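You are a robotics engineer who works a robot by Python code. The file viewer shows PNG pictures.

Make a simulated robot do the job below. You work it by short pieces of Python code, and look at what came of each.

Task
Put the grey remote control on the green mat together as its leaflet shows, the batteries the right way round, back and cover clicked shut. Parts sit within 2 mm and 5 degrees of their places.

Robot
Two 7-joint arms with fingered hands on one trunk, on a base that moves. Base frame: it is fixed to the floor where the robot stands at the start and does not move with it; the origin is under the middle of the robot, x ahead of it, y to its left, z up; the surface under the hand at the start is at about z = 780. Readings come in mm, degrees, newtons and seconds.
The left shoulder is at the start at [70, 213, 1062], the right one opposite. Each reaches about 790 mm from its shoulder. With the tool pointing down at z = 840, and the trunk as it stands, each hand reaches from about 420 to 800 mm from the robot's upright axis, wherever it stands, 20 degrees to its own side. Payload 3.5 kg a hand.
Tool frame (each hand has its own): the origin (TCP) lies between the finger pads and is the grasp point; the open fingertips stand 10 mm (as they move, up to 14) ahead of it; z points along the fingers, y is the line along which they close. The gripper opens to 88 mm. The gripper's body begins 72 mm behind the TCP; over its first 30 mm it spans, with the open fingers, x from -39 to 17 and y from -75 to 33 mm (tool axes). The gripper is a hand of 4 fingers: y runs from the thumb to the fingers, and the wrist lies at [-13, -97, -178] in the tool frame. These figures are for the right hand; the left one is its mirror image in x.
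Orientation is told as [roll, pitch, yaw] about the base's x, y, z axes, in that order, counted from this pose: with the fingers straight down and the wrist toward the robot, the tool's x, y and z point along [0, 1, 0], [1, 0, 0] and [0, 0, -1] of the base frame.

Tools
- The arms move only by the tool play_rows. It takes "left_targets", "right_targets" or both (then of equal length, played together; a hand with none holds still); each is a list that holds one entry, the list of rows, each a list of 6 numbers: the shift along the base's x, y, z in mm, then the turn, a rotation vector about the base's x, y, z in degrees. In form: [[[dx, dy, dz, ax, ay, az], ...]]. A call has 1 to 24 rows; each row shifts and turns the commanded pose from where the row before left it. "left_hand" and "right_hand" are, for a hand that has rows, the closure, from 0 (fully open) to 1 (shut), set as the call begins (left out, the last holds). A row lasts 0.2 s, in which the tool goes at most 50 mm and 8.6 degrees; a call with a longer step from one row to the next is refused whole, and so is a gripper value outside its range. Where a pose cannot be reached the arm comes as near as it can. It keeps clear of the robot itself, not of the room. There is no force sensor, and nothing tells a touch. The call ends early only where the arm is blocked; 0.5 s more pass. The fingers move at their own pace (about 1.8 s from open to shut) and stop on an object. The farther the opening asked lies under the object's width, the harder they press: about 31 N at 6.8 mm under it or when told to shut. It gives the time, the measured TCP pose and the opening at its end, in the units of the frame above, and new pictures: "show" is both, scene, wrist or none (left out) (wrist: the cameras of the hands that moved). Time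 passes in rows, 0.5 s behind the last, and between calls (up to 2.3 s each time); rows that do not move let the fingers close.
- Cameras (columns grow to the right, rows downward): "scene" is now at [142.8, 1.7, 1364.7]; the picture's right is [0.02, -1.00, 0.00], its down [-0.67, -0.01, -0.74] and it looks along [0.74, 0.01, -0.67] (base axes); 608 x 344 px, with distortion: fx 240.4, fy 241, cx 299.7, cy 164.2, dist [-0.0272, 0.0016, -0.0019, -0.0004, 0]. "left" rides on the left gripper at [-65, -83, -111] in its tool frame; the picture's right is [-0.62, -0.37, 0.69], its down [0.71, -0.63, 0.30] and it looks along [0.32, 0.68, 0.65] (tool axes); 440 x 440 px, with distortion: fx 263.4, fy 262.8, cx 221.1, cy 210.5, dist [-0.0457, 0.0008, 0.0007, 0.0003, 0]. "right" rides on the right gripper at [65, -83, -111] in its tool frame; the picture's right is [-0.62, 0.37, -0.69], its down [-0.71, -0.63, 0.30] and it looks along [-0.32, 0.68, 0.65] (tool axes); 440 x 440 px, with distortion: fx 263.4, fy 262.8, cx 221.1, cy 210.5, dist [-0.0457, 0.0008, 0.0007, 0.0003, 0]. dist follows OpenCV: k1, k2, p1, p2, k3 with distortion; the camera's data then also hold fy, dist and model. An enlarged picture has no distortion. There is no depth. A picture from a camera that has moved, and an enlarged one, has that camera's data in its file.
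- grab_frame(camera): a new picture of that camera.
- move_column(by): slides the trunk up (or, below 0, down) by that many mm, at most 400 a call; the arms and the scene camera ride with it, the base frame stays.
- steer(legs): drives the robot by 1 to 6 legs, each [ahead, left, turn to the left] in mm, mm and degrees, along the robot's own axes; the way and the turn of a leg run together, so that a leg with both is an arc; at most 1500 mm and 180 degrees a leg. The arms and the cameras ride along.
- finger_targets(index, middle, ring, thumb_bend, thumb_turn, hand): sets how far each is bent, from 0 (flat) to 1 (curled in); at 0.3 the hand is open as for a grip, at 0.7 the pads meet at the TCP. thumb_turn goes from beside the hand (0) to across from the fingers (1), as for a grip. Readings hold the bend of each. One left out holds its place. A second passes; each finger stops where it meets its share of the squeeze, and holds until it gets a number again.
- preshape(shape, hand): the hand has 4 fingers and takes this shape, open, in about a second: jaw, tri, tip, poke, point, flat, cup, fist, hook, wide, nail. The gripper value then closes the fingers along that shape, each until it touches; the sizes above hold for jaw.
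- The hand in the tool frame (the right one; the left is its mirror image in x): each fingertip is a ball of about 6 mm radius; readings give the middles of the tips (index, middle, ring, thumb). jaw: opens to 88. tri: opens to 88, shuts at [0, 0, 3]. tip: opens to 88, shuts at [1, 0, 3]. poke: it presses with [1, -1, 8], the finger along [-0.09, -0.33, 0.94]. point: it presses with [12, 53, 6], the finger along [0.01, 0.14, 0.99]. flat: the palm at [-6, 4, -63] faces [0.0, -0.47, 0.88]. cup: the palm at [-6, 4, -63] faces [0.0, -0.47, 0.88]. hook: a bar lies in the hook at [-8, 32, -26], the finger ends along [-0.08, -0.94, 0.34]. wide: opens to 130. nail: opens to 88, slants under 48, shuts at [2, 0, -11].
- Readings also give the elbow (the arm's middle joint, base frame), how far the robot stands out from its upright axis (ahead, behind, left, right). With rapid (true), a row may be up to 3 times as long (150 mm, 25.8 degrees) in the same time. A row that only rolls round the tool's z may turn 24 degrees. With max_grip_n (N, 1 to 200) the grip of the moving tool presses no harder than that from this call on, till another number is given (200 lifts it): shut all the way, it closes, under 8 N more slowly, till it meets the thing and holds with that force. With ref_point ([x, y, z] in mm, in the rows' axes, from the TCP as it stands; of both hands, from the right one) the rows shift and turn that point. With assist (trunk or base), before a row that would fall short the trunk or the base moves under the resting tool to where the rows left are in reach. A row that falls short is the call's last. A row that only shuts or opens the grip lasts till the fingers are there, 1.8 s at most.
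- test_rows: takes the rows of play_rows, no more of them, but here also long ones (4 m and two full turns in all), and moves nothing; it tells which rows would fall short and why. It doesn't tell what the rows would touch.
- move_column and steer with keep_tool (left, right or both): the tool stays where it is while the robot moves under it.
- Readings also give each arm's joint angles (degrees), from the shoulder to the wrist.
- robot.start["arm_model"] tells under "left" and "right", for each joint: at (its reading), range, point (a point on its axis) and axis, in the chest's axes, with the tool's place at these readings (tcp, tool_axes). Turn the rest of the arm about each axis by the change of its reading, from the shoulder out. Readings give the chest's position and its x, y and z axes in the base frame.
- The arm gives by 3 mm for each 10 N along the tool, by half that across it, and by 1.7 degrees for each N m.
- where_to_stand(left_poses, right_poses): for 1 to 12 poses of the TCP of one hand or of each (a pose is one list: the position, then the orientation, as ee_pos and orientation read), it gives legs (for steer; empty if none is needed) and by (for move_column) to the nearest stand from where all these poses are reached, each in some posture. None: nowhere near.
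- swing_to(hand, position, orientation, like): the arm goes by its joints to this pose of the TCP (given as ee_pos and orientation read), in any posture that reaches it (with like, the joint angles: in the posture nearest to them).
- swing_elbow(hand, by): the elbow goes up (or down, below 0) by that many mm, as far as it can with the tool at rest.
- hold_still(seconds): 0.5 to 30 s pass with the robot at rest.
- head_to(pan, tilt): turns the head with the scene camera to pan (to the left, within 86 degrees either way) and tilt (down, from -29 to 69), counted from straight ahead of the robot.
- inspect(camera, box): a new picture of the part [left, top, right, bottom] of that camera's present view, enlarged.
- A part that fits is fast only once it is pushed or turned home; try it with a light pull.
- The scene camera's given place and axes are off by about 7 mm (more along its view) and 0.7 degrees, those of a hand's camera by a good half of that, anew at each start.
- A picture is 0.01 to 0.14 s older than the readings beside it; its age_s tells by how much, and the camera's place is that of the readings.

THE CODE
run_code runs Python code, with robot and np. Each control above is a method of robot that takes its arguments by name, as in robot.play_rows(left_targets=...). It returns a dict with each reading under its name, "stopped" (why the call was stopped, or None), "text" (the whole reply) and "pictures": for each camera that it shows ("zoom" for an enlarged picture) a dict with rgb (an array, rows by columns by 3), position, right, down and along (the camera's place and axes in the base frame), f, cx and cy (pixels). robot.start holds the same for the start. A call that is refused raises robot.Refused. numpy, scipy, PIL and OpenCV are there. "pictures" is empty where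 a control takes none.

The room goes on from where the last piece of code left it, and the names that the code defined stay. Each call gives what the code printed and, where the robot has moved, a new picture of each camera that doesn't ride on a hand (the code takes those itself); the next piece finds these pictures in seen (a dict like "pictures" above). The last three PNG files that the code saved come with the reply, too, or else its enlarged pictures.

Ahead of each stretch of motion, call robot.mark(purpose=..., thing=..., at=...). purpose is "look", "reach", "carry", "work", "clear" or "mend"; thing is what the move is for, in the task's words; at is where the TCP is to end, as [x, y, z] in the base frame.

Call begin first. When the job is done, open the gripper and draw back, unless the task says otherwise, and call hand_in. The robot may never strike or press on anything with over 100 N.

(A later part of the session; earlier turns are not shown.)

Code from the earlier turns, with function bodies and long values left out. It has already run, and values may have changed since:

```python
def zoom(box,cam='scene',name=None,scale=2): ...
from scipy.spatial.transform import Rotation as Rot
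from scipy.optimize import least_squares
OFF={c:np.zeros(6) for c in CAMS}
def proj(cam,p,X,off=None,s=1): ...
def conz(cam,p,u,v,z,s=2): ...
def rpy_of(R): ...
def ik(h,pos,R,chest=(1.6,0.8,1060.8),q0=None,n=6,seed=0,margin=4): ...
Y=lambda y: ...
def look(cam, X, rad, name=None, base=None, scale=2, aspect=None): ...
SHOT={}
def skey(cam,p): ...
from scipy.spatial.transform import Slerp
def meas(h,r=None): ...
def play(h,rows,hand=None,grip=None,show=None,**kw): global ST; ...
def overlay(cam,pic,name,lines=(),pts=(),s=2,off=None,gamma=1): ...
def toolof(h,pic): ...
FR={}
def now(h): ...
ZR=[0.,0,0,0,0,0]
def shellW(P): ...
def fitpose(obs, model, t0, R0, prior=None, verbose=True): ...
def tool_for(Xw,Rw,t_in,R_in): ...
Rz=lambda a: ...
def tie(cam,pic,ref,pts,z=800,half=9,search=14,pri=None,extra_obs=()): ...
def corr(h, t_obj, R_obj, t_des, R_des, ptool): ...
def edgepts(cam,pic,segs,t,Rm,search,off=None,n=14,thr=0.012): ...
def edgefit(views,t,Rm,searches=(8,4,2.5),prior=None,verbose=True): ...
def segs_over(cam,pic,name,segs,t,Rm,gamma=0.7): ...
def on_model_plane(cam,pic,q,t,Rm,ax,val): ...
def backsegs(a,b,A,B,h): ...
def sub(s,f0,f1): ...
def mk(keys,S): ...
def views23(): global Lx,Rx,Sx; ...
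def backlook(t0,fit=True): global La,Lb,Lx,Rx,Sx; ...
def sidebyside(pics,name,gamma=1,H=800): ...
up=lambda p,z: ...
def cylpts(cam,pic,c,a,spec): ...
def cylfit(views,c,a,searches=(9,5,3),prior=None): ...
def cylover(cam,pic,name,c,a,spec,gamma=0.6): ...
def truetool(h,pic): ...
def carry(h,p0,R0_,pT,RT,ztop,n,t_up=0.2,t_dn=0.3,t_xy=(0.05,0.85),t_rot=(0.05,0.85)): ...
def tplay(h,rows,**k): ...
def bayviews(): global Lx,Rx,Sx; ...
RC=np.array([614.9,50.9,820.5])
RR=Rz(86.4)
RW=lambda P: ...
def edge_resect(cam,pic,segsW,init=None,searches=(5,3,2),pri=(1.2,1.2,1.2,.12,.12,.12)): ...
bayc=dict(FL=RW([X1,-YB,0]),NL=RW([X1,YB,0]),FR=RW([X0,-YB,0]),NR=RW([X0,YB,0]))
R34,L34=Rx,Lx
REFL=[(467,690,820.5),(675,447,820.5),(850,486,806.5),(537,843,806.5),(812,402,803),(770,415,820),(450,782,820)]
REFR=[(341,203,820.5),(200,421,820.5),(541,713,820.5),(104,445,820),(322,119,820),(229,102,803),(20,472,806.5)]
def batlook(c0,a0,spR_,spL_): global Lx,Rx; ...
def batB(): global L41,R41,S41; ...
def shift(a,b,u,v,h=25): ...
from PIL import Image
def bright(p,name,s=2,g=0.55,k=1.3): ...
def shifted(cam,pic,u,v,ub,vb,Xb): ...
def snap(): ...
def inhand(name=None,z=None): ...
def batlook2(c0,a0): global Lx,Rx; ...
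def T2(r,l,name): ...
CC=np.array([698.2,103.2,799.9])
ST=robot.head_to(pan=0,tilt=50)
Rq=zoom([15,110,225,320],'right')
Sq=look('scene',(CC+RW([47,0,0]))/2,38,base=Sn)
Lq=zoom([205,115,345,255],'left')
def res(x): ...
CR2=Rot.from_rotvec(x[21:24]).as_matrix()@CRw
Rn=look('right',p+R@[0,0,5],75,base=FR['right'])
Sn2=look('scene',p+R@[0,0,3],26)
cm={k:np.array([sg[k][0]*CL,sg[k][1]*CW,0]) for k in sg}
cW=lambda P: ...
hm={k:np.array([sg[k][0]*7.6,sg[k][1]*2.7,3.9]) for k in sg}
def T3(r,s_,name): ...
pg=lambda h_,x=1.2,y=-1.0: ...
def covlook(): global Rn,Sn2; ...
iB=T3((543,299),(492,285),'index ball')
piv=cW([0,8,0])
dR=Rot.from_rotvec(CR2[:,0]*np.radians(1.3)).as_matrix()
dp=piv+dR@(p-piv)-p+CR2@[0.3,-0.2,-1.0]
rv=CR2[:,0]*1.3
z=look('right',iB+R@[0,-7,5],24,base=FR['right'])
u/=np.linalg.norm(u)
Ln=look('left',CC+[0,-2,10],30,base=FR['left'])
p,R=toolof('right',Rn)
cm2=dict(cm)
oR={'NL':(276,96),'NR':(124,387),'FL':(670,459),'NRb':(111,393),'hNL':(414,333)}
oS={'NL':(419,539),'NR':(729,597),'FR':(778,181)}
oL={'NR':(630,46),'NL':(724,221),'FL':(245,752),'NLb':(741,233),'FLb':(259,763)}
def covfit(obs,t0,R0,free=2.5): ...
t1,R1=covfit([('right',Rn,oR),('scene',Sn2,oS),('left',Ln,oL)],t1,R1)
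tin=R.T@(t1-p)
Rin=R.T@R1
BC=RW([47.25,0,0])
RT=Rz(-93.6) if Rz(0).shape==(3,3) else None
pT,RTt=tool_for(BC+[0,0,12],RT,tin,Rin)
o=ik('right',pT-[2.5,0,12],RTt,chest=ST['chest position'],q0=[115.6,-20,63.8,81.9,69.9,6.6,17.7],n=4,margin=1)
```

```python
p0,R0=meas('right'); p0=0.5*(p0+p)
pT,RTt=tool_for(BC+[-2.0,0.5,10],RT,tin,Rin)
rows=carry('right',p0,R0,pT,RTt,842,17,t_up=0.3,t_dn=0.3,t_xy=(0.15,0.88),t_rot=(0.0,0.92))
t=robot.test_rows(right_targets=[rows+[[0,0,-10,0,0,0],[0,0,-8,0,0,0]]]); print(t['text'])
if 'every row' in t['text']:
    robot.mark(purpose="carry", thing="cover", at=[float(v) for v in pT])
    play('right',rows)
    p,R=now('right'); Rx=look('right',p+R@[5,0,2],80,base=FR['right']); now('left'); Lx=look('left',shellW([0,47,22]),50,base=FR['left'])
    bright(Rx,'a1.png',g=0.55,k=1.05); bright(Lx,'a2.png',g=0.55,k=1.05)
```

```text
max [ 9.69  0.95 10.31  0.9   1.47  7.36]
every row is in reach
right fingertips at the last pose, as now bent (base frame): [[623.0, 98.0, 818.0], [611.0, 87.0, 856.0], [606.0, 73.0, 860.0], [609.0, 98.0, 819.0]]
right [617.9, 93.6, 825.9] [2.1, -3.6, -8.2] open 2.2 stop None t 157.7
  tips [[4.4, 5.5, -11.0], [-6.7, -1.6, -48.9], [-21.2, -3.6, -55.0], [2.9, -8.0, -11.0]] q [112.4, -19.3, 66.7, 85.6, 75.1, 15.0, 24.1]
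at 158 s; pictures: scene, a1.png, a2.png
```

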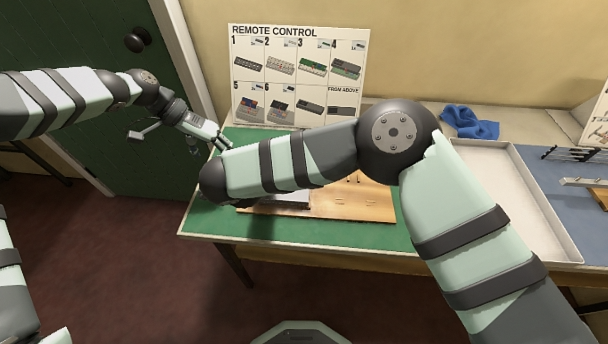

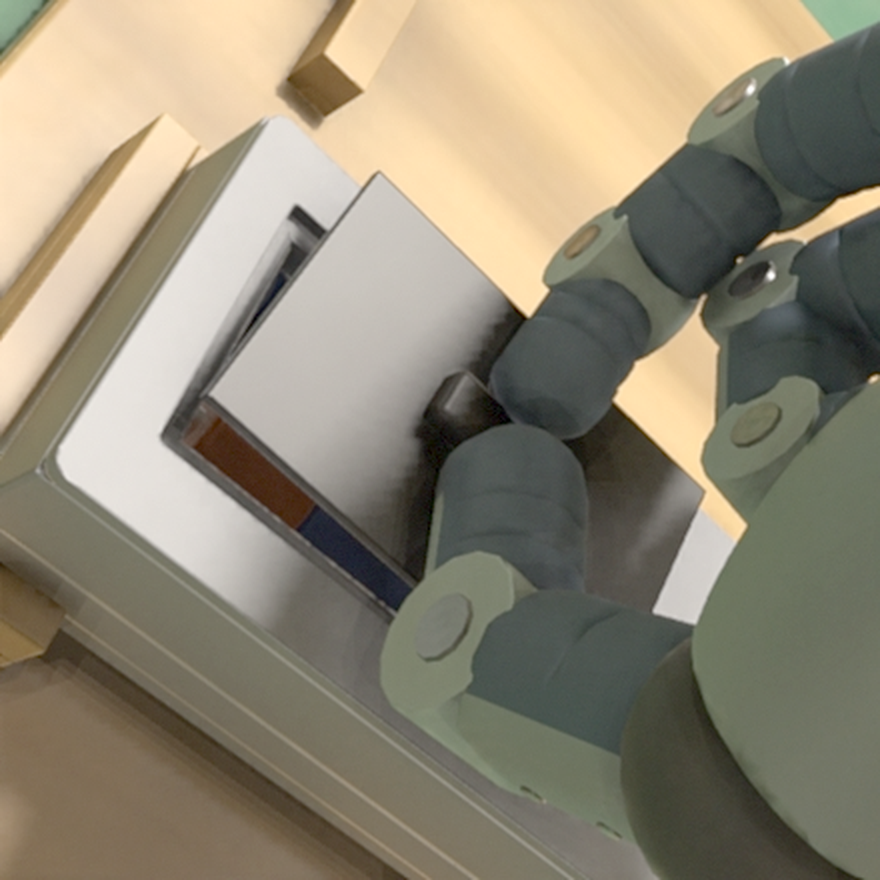

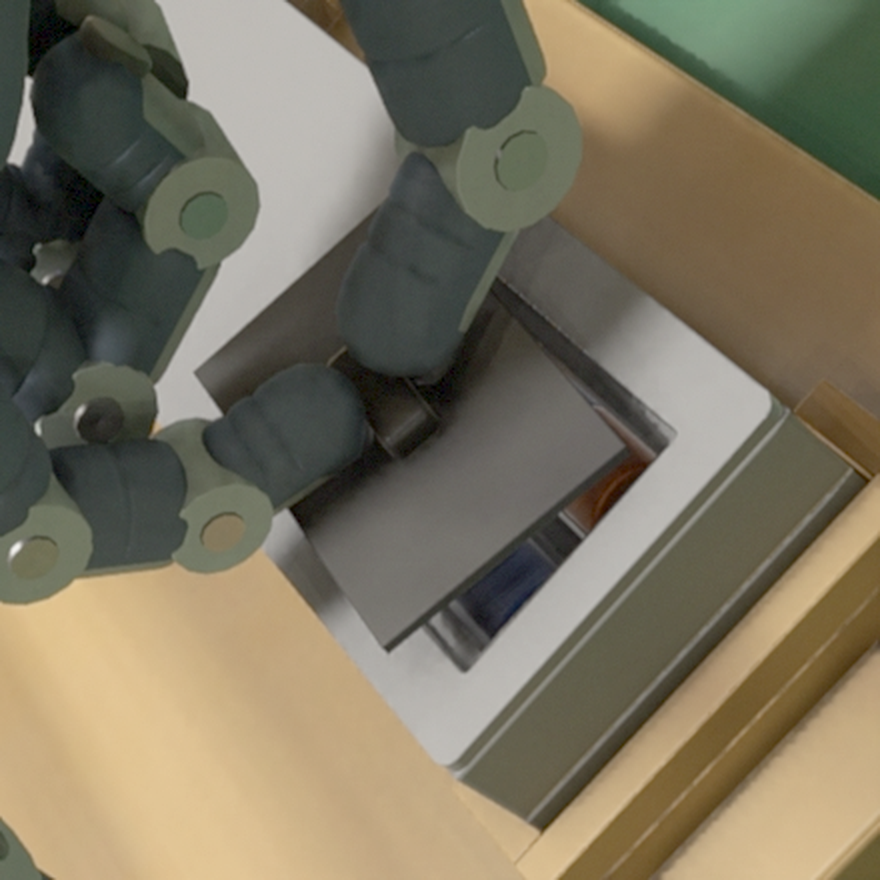

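```python
tie('left',Lx,L34,REFL,search=20,pri=[3,3,3,.15,.15,.15]); tie('right',Rx,R34,REFR,search=35,pri=[3,3,3,.15,.15,.15])
t2,R2=fitpose([('right',Rx,{'NL':(380,172),'NR':(212,394),'FL':(705,492)},1),('left',Lx,{'NL':(383,646),'NR':(629,443),'FL':(193,371)},1)],cm2,BC+[0,0,10],RT)
def covrep(t2,R2):
    p,R=truetool('right',Rx); print('vs bay: shift',t2-BC,'turn (world axes)',Rot.from_matrix(R2@RT.T).as_rotvec(degrees=True)); print('in tool',R.T@(t2-p),Rot.from_matrix(R.T@R2@Y(90)).as_rotvec(degrees=True))
    print('corner heights',{k:round(float((t2+R2@cm[k])[2]-820.5),1) for k in cm})
    sgs=[(cm[a],cm[b]) for a,b in(('NL','NR'),('NR','FR'),('FR','FL'),('FL','NL'))]
    for c,pic,n in(('right',Rx,'a1.png'),('left',Lx,'a2.png')): overlay(c,pic,n,[],[t2+R2@v for v in list(cm.values())+list(hm.values())]+list(bayc.values()),gamma=0.55)
covrep(t2,R2)
```

```text
tie left 5 of 7 [ 0.17  2.56 -2.74 -0.06 -0.01  0.01] med res px 2.79
tie right 5 of 7 [-0.51  1.46  1.89  1.    0.02  0.01] med res px 2.42
fit rms 2.22 pos [618.39  97.12 829.12] rpy [  8.77  -4.63 -99.42]
vs bay: shift [ 0.52 -0.94  8.62] turn (world axes) [-5.59 -8.19 -5.45]
in tool [ 3.68 -1.74 -4.25] [-4.45 -7.29  1.39]
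corner heights {'FL': 13.0, 'FR': 8.3, 'NL': 8.9, 'NR': 4.2}
at 158 s; pictures: a1.png, a2.png
```

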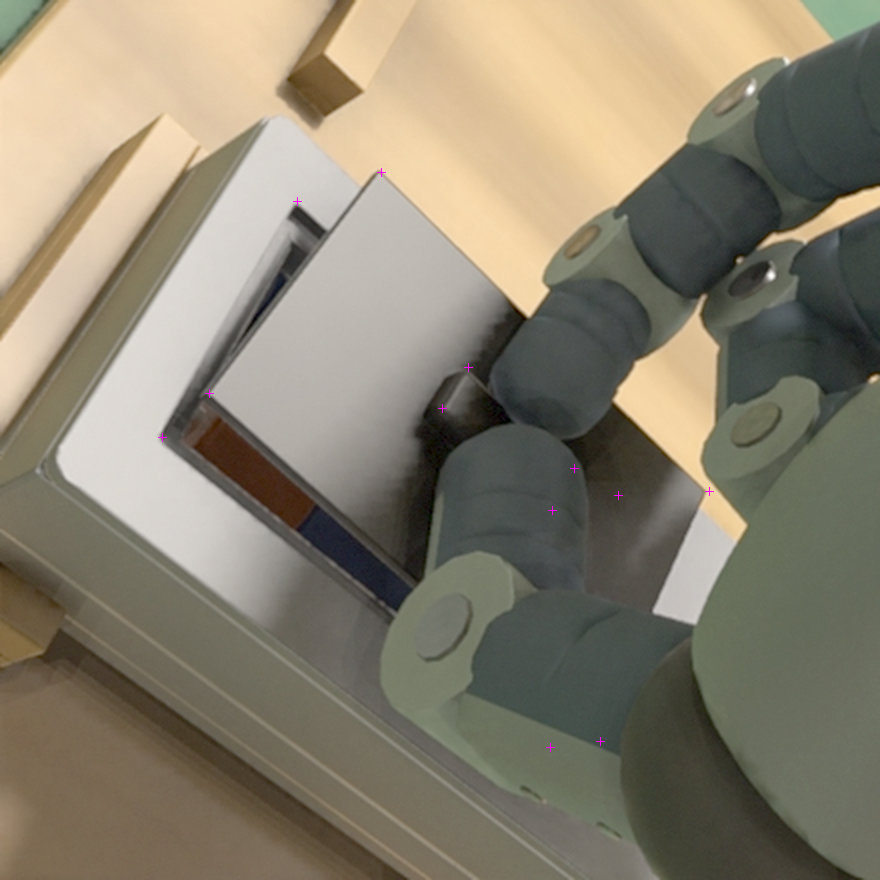

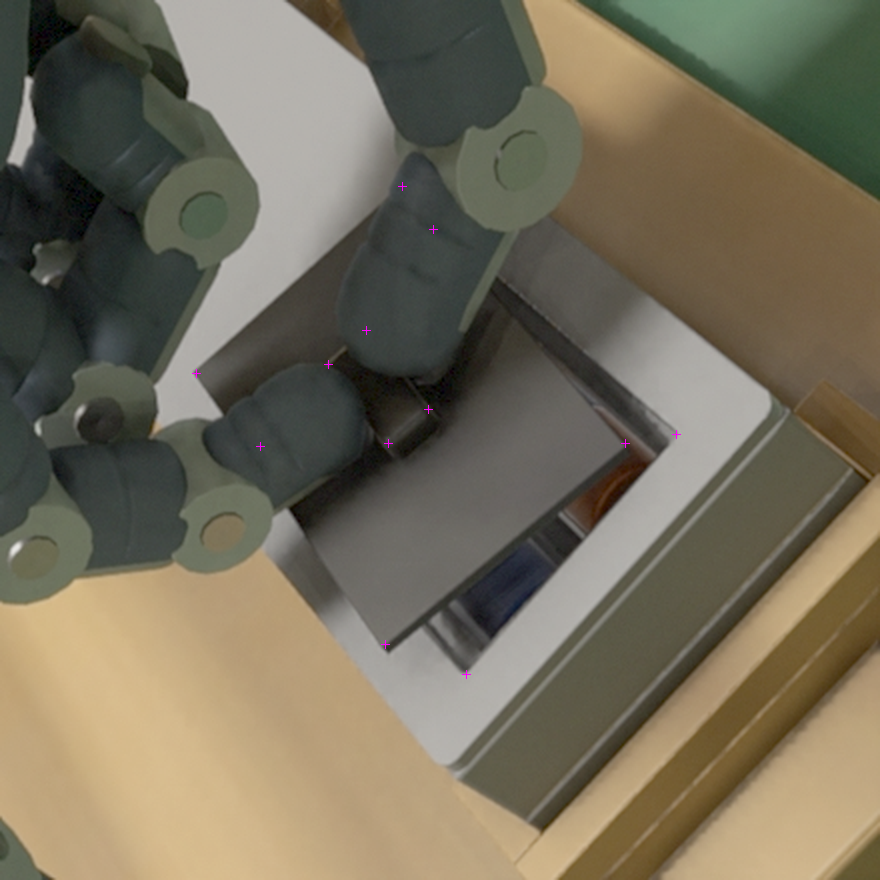

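```python
REFL2=REFL[2:]; REFR2=REFR[3:]
csegs={'N':(cm['NL']*0.95+cm['NR']*0.05,cm['NL']*0.05+cm['NR']*0.95)}
def seg(a,b,t0,t1): return (cm2[a]+(cm2[b]-cm2[a])*t0,cm2[a]+(cm2[b]-cm2[a])*t1)
segR=[seg('NL','NR',.05,.95),seg('NL','FL',.03,.38),seg('NL','FL',.75,.97),seg('NR','FR',.03,.4),seg('FL','FR',.05,.4)]
segL=[seg('NL','NR',.05,.95),seg('NL','FL',.03,.4),seg('NL','FL',.87,.98),seg('NR','FR',.03,.4),seg('FL','FR',.03,.7)]
def covshot():
    global Rx,Lx
    p,R=now('right'); Rx=look('right',p+R@[5,0,2],80,base=FR['right']); now('left'); Lx=look('left',shellW([0,47,22]),50,base=FR['left'])
    tie('left',Lx,L34,REFL2,search=20,pri=[3,3,3,.15,.15,.15]); tie('right',Rx,R34,REFR2,search=35,pri=[3,3,3,.15,.15,.15])
covshot()
t2,R2=fitpose([('right',Rx,{'NL':(380,172),'NR':(212,394),'FL':(705,492)},1),('left',Lx,{'NL':(383,646),'NR':(629,443),'FL':(193,371)},1)],cm2,BC+[0,0,10],RT)
t3,R3=edgefit([('right',Rx,segR),('left',Lx,segL)],t2,R2,searches=(3,2))
covrep(t3,R3)
```

```text
tie left 2 of 5 [ 1.01  2.72  0.25 -0.07  0.04 -0.72] med res px 0.33
tie right 3 of 4 [-0.07 -0.15  1.43  0.31 -0.03 -0.02] med res px 0.51
fit rms 4.45 pos [617.49  95.42 829.06] rpy [  8.11  -4.84 -99.65]
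edgefit n [36, 27] med px 0.31 pos [617.51  95.36 828.87] rpy [  11.95   -5.47 -100.48]
vs bay: shift [-0.35 -2.7   8.37] turn (world axes) [ -6.88 -11.18  -6.28]
in tool [ 1.85 -1.93 -3.42] [-8.07 -8.03  1.73]
corner heights {'FL': 14.0, 'FR': 7.6, 'NL': 9.1, 'NR': 2.7}
at 158 s; pictures: a1.png, a2.png
```

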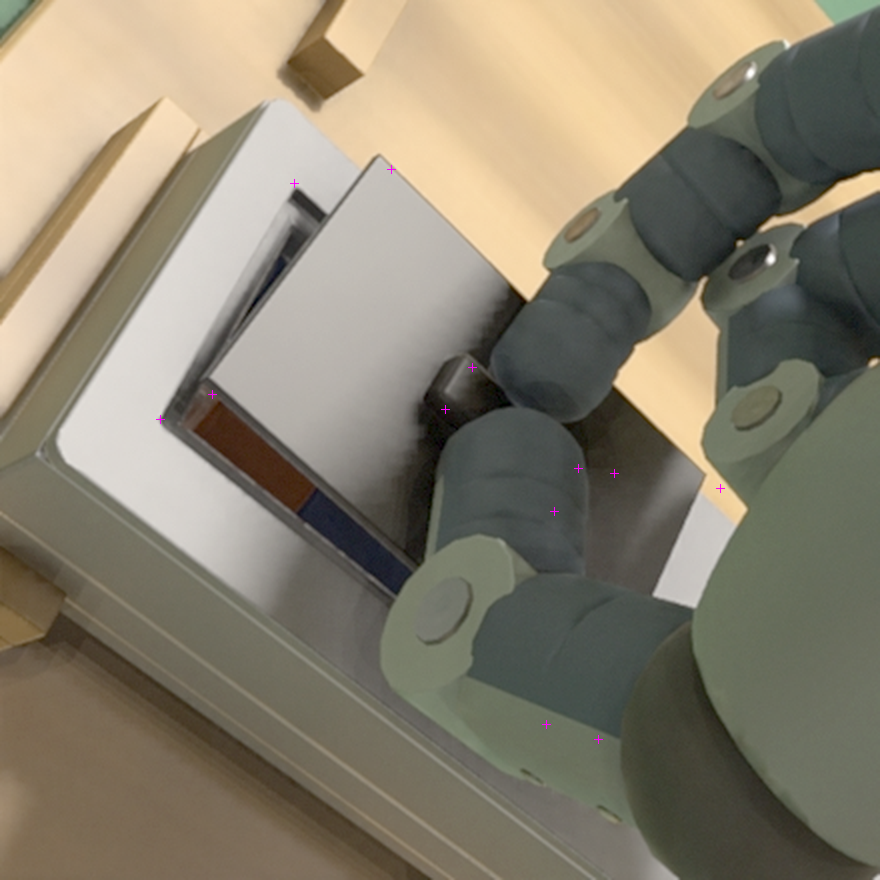

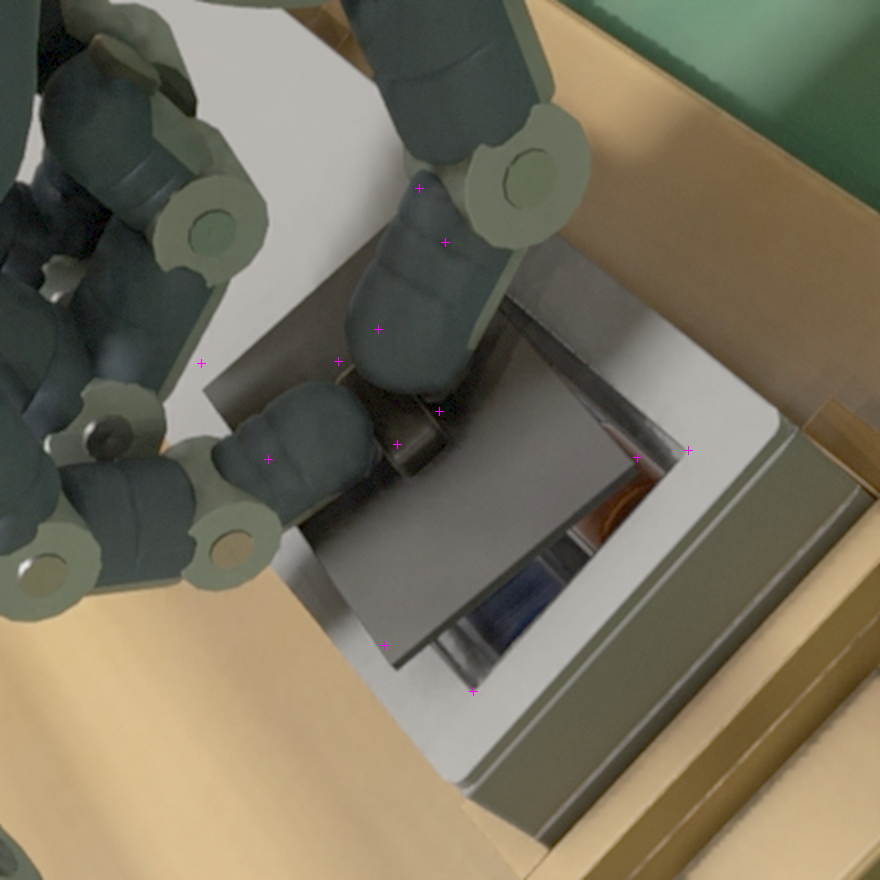

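```python
# remote's static edges, in the remote frame, measured on the clear three-view pictures
def edge_on_plane(cam,pic,A,B,search=6):
    L=edgepts(cam,pic,[(A,B)],RC,RR,search); return np.array([RR.T@(conz(cam,pic,e[1][0],e[1][1],820.5,s=1)-RC) for e in L])
for cam,pic in(('right',Rq),('scene',Sq),('left',Lq)):
    out=[]
    for nm,A,B,k in(('end',[85,-20,0],[85,20,0],0),('far',[30,-23.5,0],[80,-23.5,0],1),('near',[30,23.5,0],[80,23.5,0],1),('bayL',[73.3,-13,0],[73.3,13,0],0),('bayR',[21.2,-13,0],[21.2,13,0],0),('bayF',[25,-15.9,0],[70,-15.9,0],1),('bayN',[25,15.9,0],[70,15.9,0],1)):
        E=edge_on_plane(cam,pic,A,B,6 if 'bay' not in nm else 2); out.append((nm,np.round(np.median(E[:,k]),2) if len(E) else None,len(E)))
    print(cam,out)
t2,R2=fitpose([('right',Rx,{'NL':(381,156),'NR':(212,377),'FL':(705,475)},1),('left',Lx,{'NL':(392,663),'NR':(637,461),'FL':(202,389)},1)],cm2,BC+[0,0,10],RT)
t3,R3=edgefit([('right',Rx,segR),('left',Lx,segL)],t2,R2,searches=(3,2))
covrep(t3,R3)
```

```text
right [('end', np.float64(81.31), 14), ('far', np.float64(-24.26), 14), ('near', np.float64(24.21), 14), ('bayL', np.float64(73.26), 14), ('bayR', np.float64(21.16), 14), ('bayF', np.float64(-16.02), 14), ('bayN', np.float64(16.03), 14)]
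scene [('end', np.float64(83.97), 1), ('far', np.float64(-24.32), 14), ('near', np.float64(24.14), 14), ('bayL', np.float64(73.62), 14), ('bayR', np.float64(21.07), 14), ('bayF', np.float64(-15.86), 14), ('bayN', np.float64(15.96), 1)]
left [('end', np.float64(82.92), 11), ('far', np.float64(-24.65), 14), ('near', np.float64(24.33), 14), ('bayL', np.float64(72.63), 6), ('bayR', np.float64(20.85), 14), ('bayF', np.float64(-16.11), 14), ('bayN', np.float64(16.1), 14)]
fit rms 1.61 pos [618.73  96.58 828.65] rpy [  8.4   -4.62 -99.41]
edgefit n [56, 69] med px 0.22 pos [619.03  96.64 828.54] rpy [  9.92  -5.14 -99.43]
vs bay: shift [ 1.17 -1.42  8.04] turn (world axes) [-6.22 -9.27 -5.36]
in tool [ 3.31 -0.62 -2.95] [-6.09 -7.54  0.86]
corner heights {'FL': 13.0, 'FR': 7.7, 'NL': 8.4, 'NR': 3.1}
at 158 s; pictures: a1.png, a2.png
```

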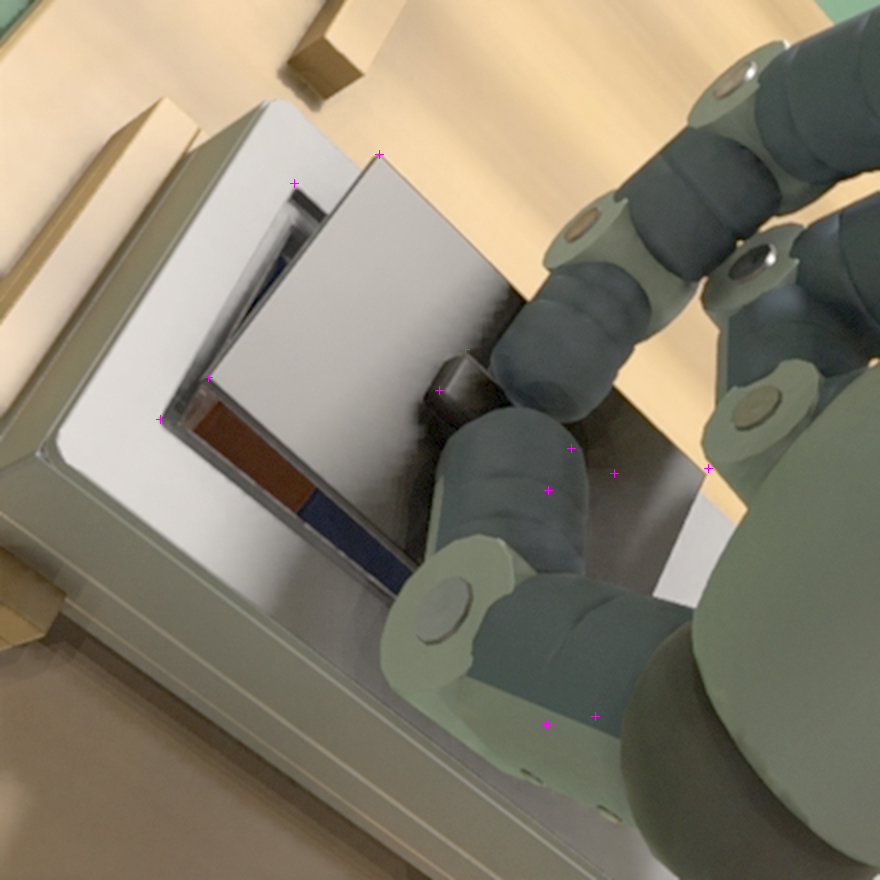

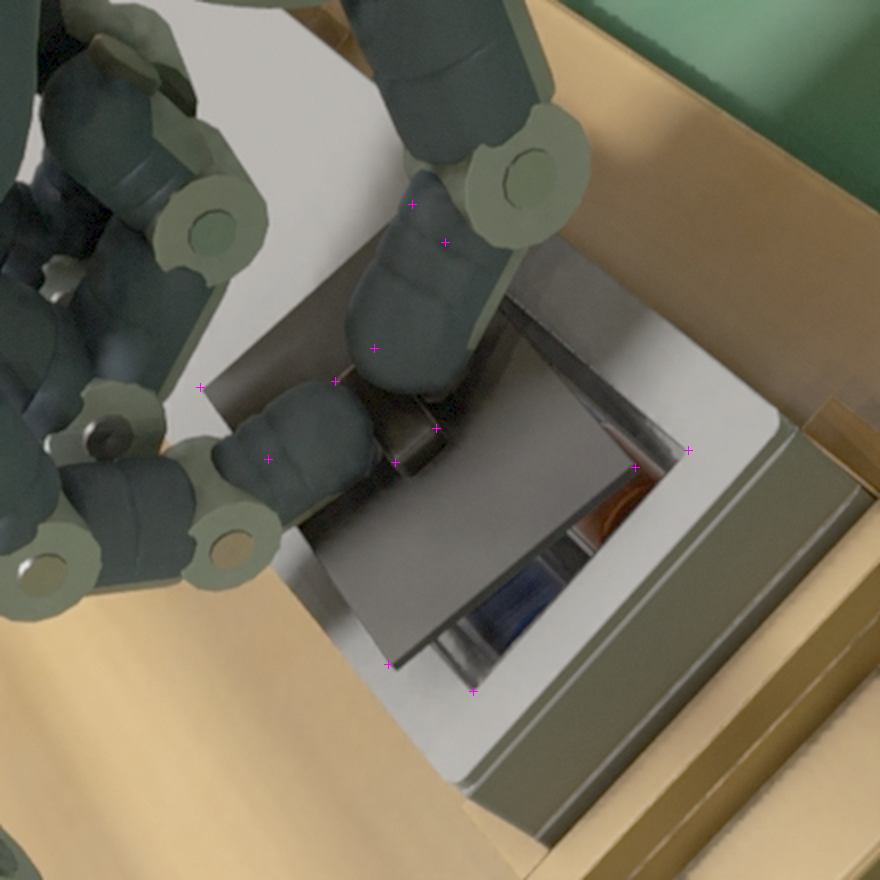

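```python
tc=0.5*(t2+t3); Rc_=Slerp([0,1],Rot.from_matrix([R2,R3]))(0.4).as_matrix()
p,R=truetool('right',Rx)
Rdes=Rot.from_euler('y',-1.5,degrees=True).as_matrix()@RT
c=corr('right',tc,Rc_,BC+[0,0,4.2],Rdes,p); print(c)
robot.mark(purpose="carry", thing="cover", at=[float(v) for v in meas('right')[0]+c[:3]])
rows=[[float(v) for v in np.r_[c[:2]*k,c[2]*kz,c[3:]*k]] for k,kz in((0.25,0.05),(0.4,0.25),(0.25,0.4),(0.1,0.3))]
tin=R.T@(tc-p); Rin=R.T@Rc_
tplay('right',rows)
BOXR=[120,180,280,340]; BOXL=[215,105,315,205]
def covshot():
    global Rx,Lx
    Rx=zoom(BOXR,'right'); Lx=zoom(BOXL,'left')
    tie('left',Lx,L34,REFL2,search=20,pri=[3,3,3,.15,.15,.15]); tie('right',Rx,R34,REFR2,search=35,pri=[3,3,3,.15,.15,.15])
    bright(Rx,'a1.png',g=0.55,k=1.05); bright(Lx,'a2.png',g=0.55,k=1.05)
covshot()
```

```text
[-1.12  1.82 -4.26  5.74  6.9   5.5 ]
right [614.2, 96.4, 822.3] [7.3, 3.9, -2.6] open 2.2 stop None t 158.8
  tips [[4.4, 5.5, -11.0], [-6.7, -1.6, -48.9], [-21.2, -3.6, -55.0], [2.9, -8.0, -11.0]] q [110.8, -10.8, 68.3, 88.8, 66.0, 13.1, 15.5]
tie left 3 of 5 [-0.17  2.24 -1.53 -0.12  0.01 -0.14] med res px 0.39
tie right 2 of 4 [ 1.87 -1.38 -2.57  0.06 -0.05  0.09] med res px 1.46
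at 159 s; pictures: scene, a1.png, a2.png
```

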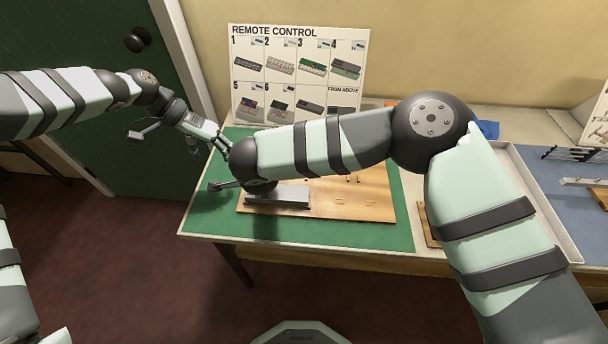

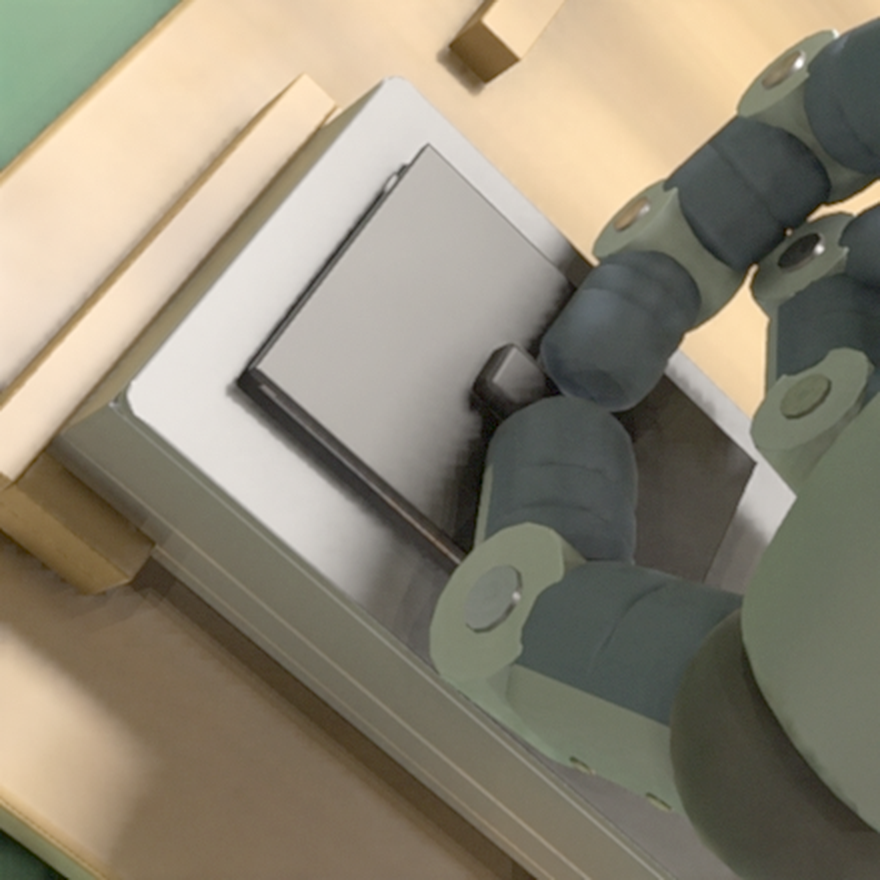

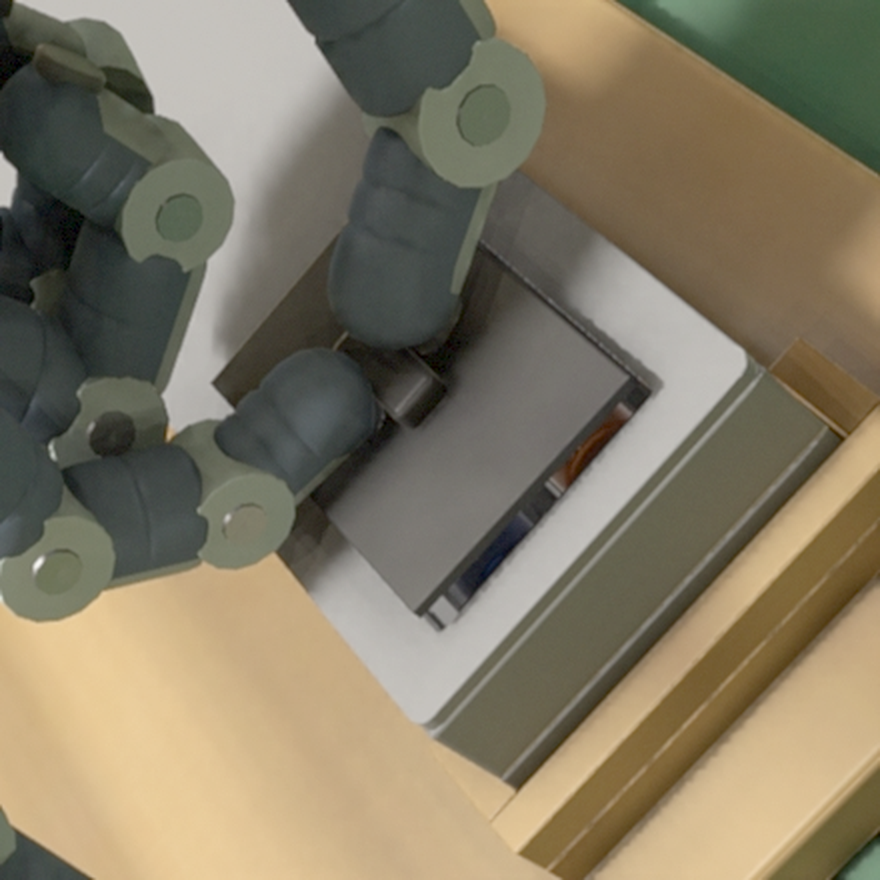

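```python
BR2=[145,195,215,265]; BL2=[250,135,300,185]
Rz_=zoom(BR2,'right'); Lz_=zoom(BL2,'left'); bright(Rz_,'a1.png',g=0.5,k=1.05); bright(Lz_,'a2.png',g=0.5,k=1.15)
print(skey('right',Rz_)==skey('right',Rx),skey('left',Lz_)==skey('left',Lx))
Sz=look('scene',BC,25); bright(Sz,'a3.png',g=0.6,k=1.1)
```

```text
True True
at 159 s; pictures: a1.png, a2.png, a3.png
```

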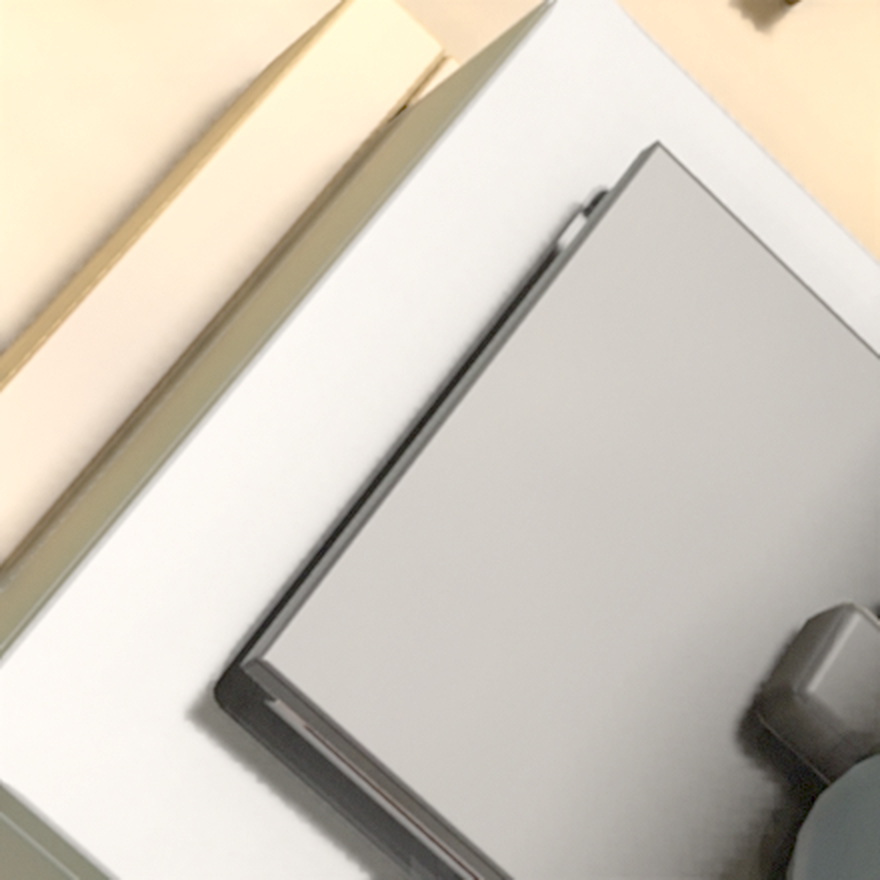

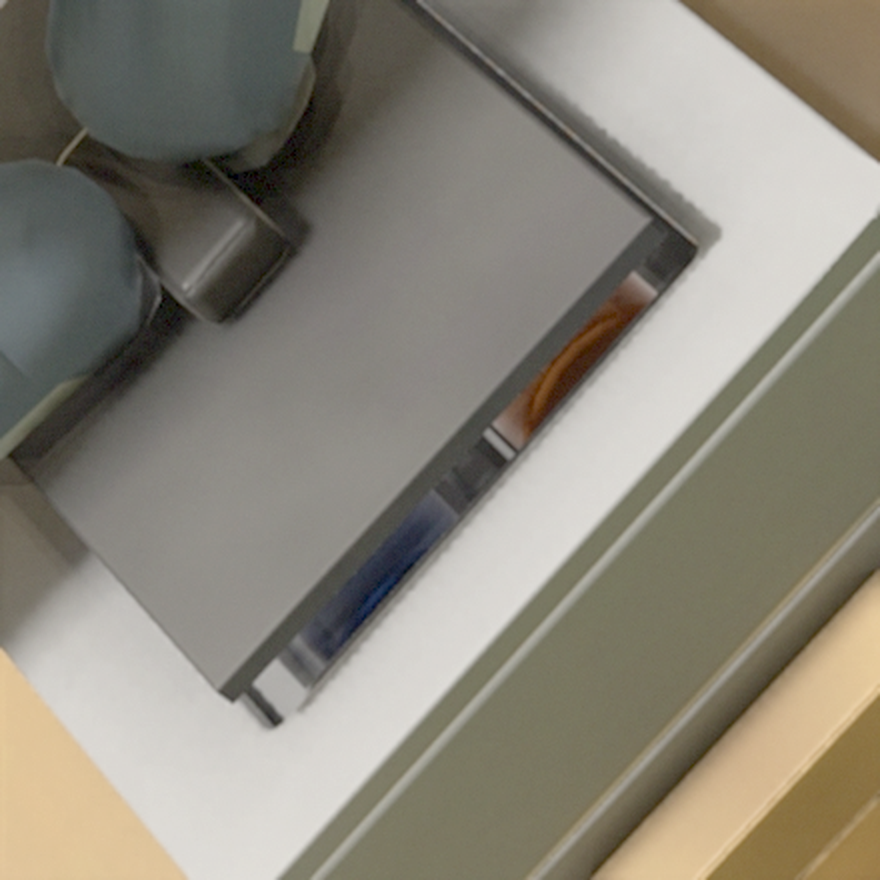

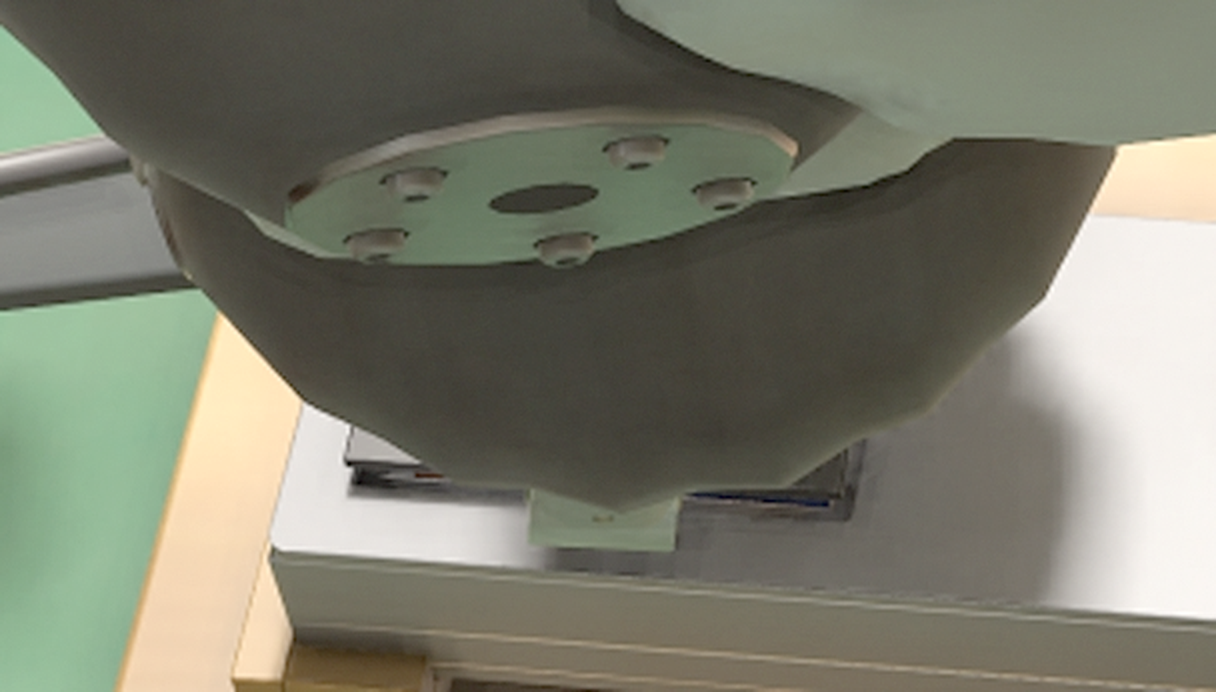

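```python
def bundle(obs,t0,R0):
    # obs: {cam:[(pic,{bay corner:uv},{cover point:uv},sigma)]}
    cams=list(obs)
    def res(x):
        Rm=Rot.from_rotvec(x[3:6]).as_matrix()@R0; r=[]
        for i,cam in enumerate(cams):
            o=x[6+6*i:12+6*i]; r.append(o/np.array([3,3,3,.2,.2,.2]))
            for pic,b,c,s_ in obs[cam]:
                for k,uv in b.items(): r.append((proj(cam,pic,bayc[k],OFF[cam]+o,2)-uv)/s_)
                for k,uv in c.items(): r.append((proj(cam,pic,x[:3]+Rm@cm2[k],OFF[cam]+o,2)-uv)/s_)
        return np.concatenate(r)
    s=least_squares(res,np.r_[t0,np.zeros(3+6*len(cams))]); x=s.x; Rm=Rot.from_rotvec(x[3:6]).as_matrix()@R0
    for i,cam in enumerate(cams):
        for pic,_,_,_ in obs[cam]: SHOT[skey(cam,pic)]=x[6+6*i:12+6*i]
    sd=np.sqrt(np.diag(np.linalg.inv(s.jac.T@s.jac)))
    print('rms',np.std(s.fun).round(2),'sd',sd[:3],np.degrees(sd[3:6])); print(x[6:].reshape(-1,6)); return x[:3],Rm
t4,R4=bundle({'right':[(Rz_,{'FL':(601,183),'NL':(209,694)},{'NL':(659,143),'NR':(268,660),'NRb':(243,662)},2.5),(Rx,{},{'FL':(755,461)},1.3)],
 'left':[(Lz_,{'NL':(702,248),'FL':(277,733)},{'NL':(220,688),'NR':(655,213),'NLb':(233,703)},2.5),(Lx,{},{'FL':(211,383)},1.3)],
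 'scene':[(Sz,{'NL':(348,489),'NR':(851,520)},{'NR':(345,460),'FR':(839,487)},2.5)]},BC+[0,0,4],RT)
covrep(t4,R4)
```

```text
rms 0.75 sd [0.1  0.1  0.18] [0.25 0.35 0.16]
[[ 0.62 -0.89  1.31  0.12  0.02 -0.23]
 [ 0.18  1.99  0.35 -0.09  0.05 -0.11]
 [-0.17 -0.4   0.9   0.05  0.03  0.05]]
vs bay: shift [0.05 0.6  4.87] turn (world axes) [-0.21 -1.74 -0.19]
in tool [ 3.44 -1.04 -3.11] [-5.56 -7.25  1.05]
corner heights {'FL': 5.4, 'FR': 4.4, 'NL': 5.3, 'NR': 4.4}
at 159 s; pictures: a1.png, a2.png
```

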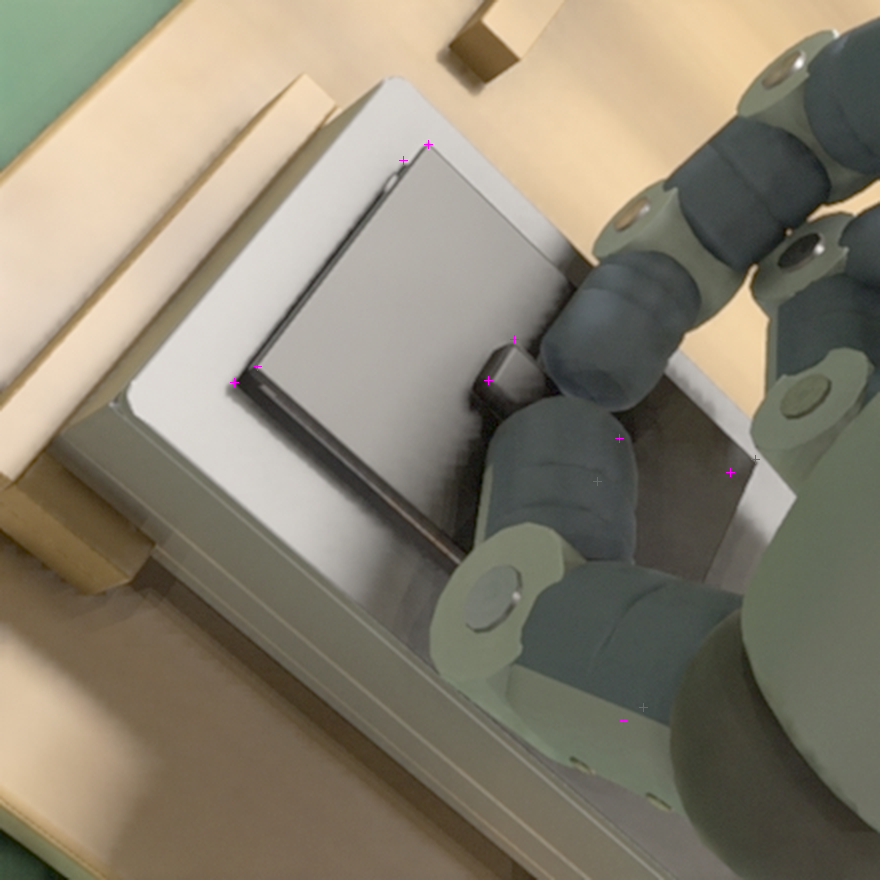

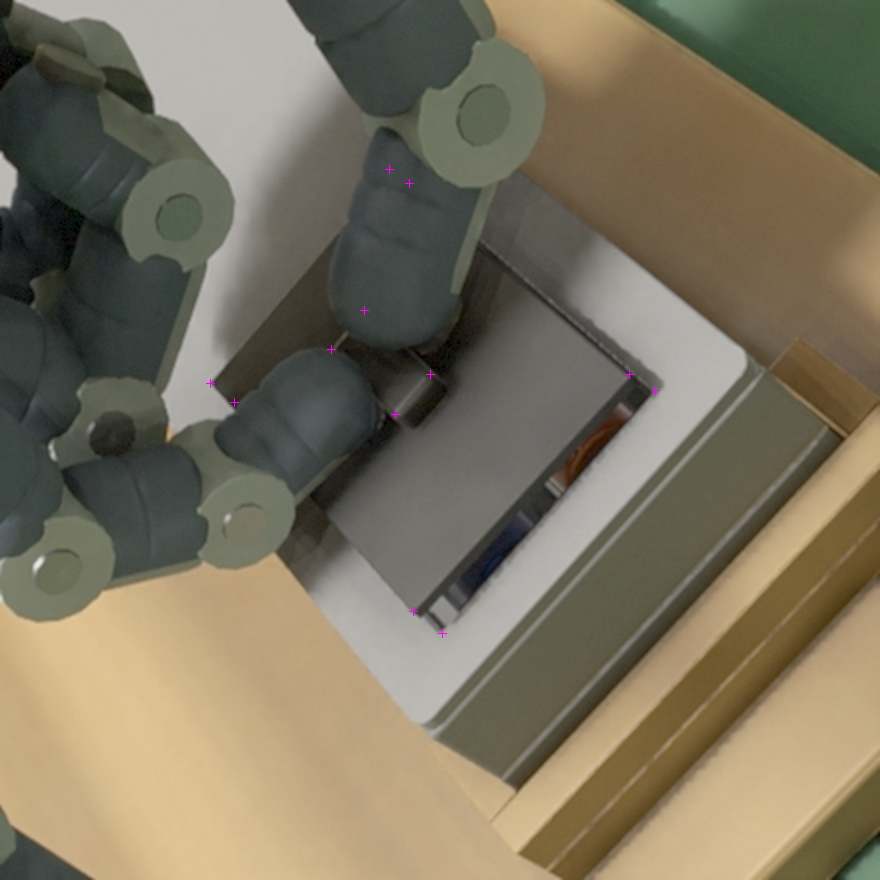

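```python
p,R=truetool('right',Rx)
c=corr('right',t4,R4,BC+[0,0,-0.3],Rot.from_euler('y',-0.7,degrees=True).as_matrix()@RT,p); print(c)
robot.mark(purpose="carry", thing="cover", at=[float(v) for v in meas('right')[0]+c[:3]])
rows=[[float(v) for v in np.r_[c[:2]*k,c[2]*kz,c[3:]*k]] for k,kz in((0.8,0.3),(0.2,0.3),(0,0.25),(0,0.15))]
play('right',rows)
def shots():
    global Rx,Lx,Rz_,Lz_,Sz
    Rx=zoom(BOXR,'right'); Lx=zoom(BOXL,'left'); Rz_=zoom(BR2,'right'); Lz_=zoom(BL2,'left'); Sz=zoom([236,180,286,208],'scene')
    def br(p,g,k): return Image.fromarray(np.clip((p['rgb']/255.)**g*255*k,0,255).astype(np.uint8)).resize((p['rgb'].shape[1]*2,p['rgb'].shape[0]*2),Image.LANCZOS)
    im=Image.new('RGB',(1760,880)); im.paste(br(Rx,.55,1.05),(0,0)); im.paste(br(Lx,.55,1.1),(880,0)); im.save('a1.png')
    im=Image.new('RGB',(1760,880)); im.paste(br(Rz_,.55,1.05),(0,0)); im.paste(br(Lz_,.55,1.1),(880,0)); im.save('a2.png')
    br(Sz,.6,1.1).save('a3.png')
shots()
```

```text
[-0.11 -0.59 -5.2   0.21  1.04  0.19]
right [616.3, 95.9, 817.4] [7.2, 5.1, -2.2] open 2.2 stop None t 159.9
  tips [[4.4, 5.5, -11.0], [-6.7, -1.6, -48.9], [-21.2, -3.6, -55.0], [3.1, -8.6, -11.9]] q [110.2, -10.7, 67.9, 88.0, 65.1, 12.2, 14.1]
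at 160 s; pictures: scene, a1.png, a2.png, a3.png
```

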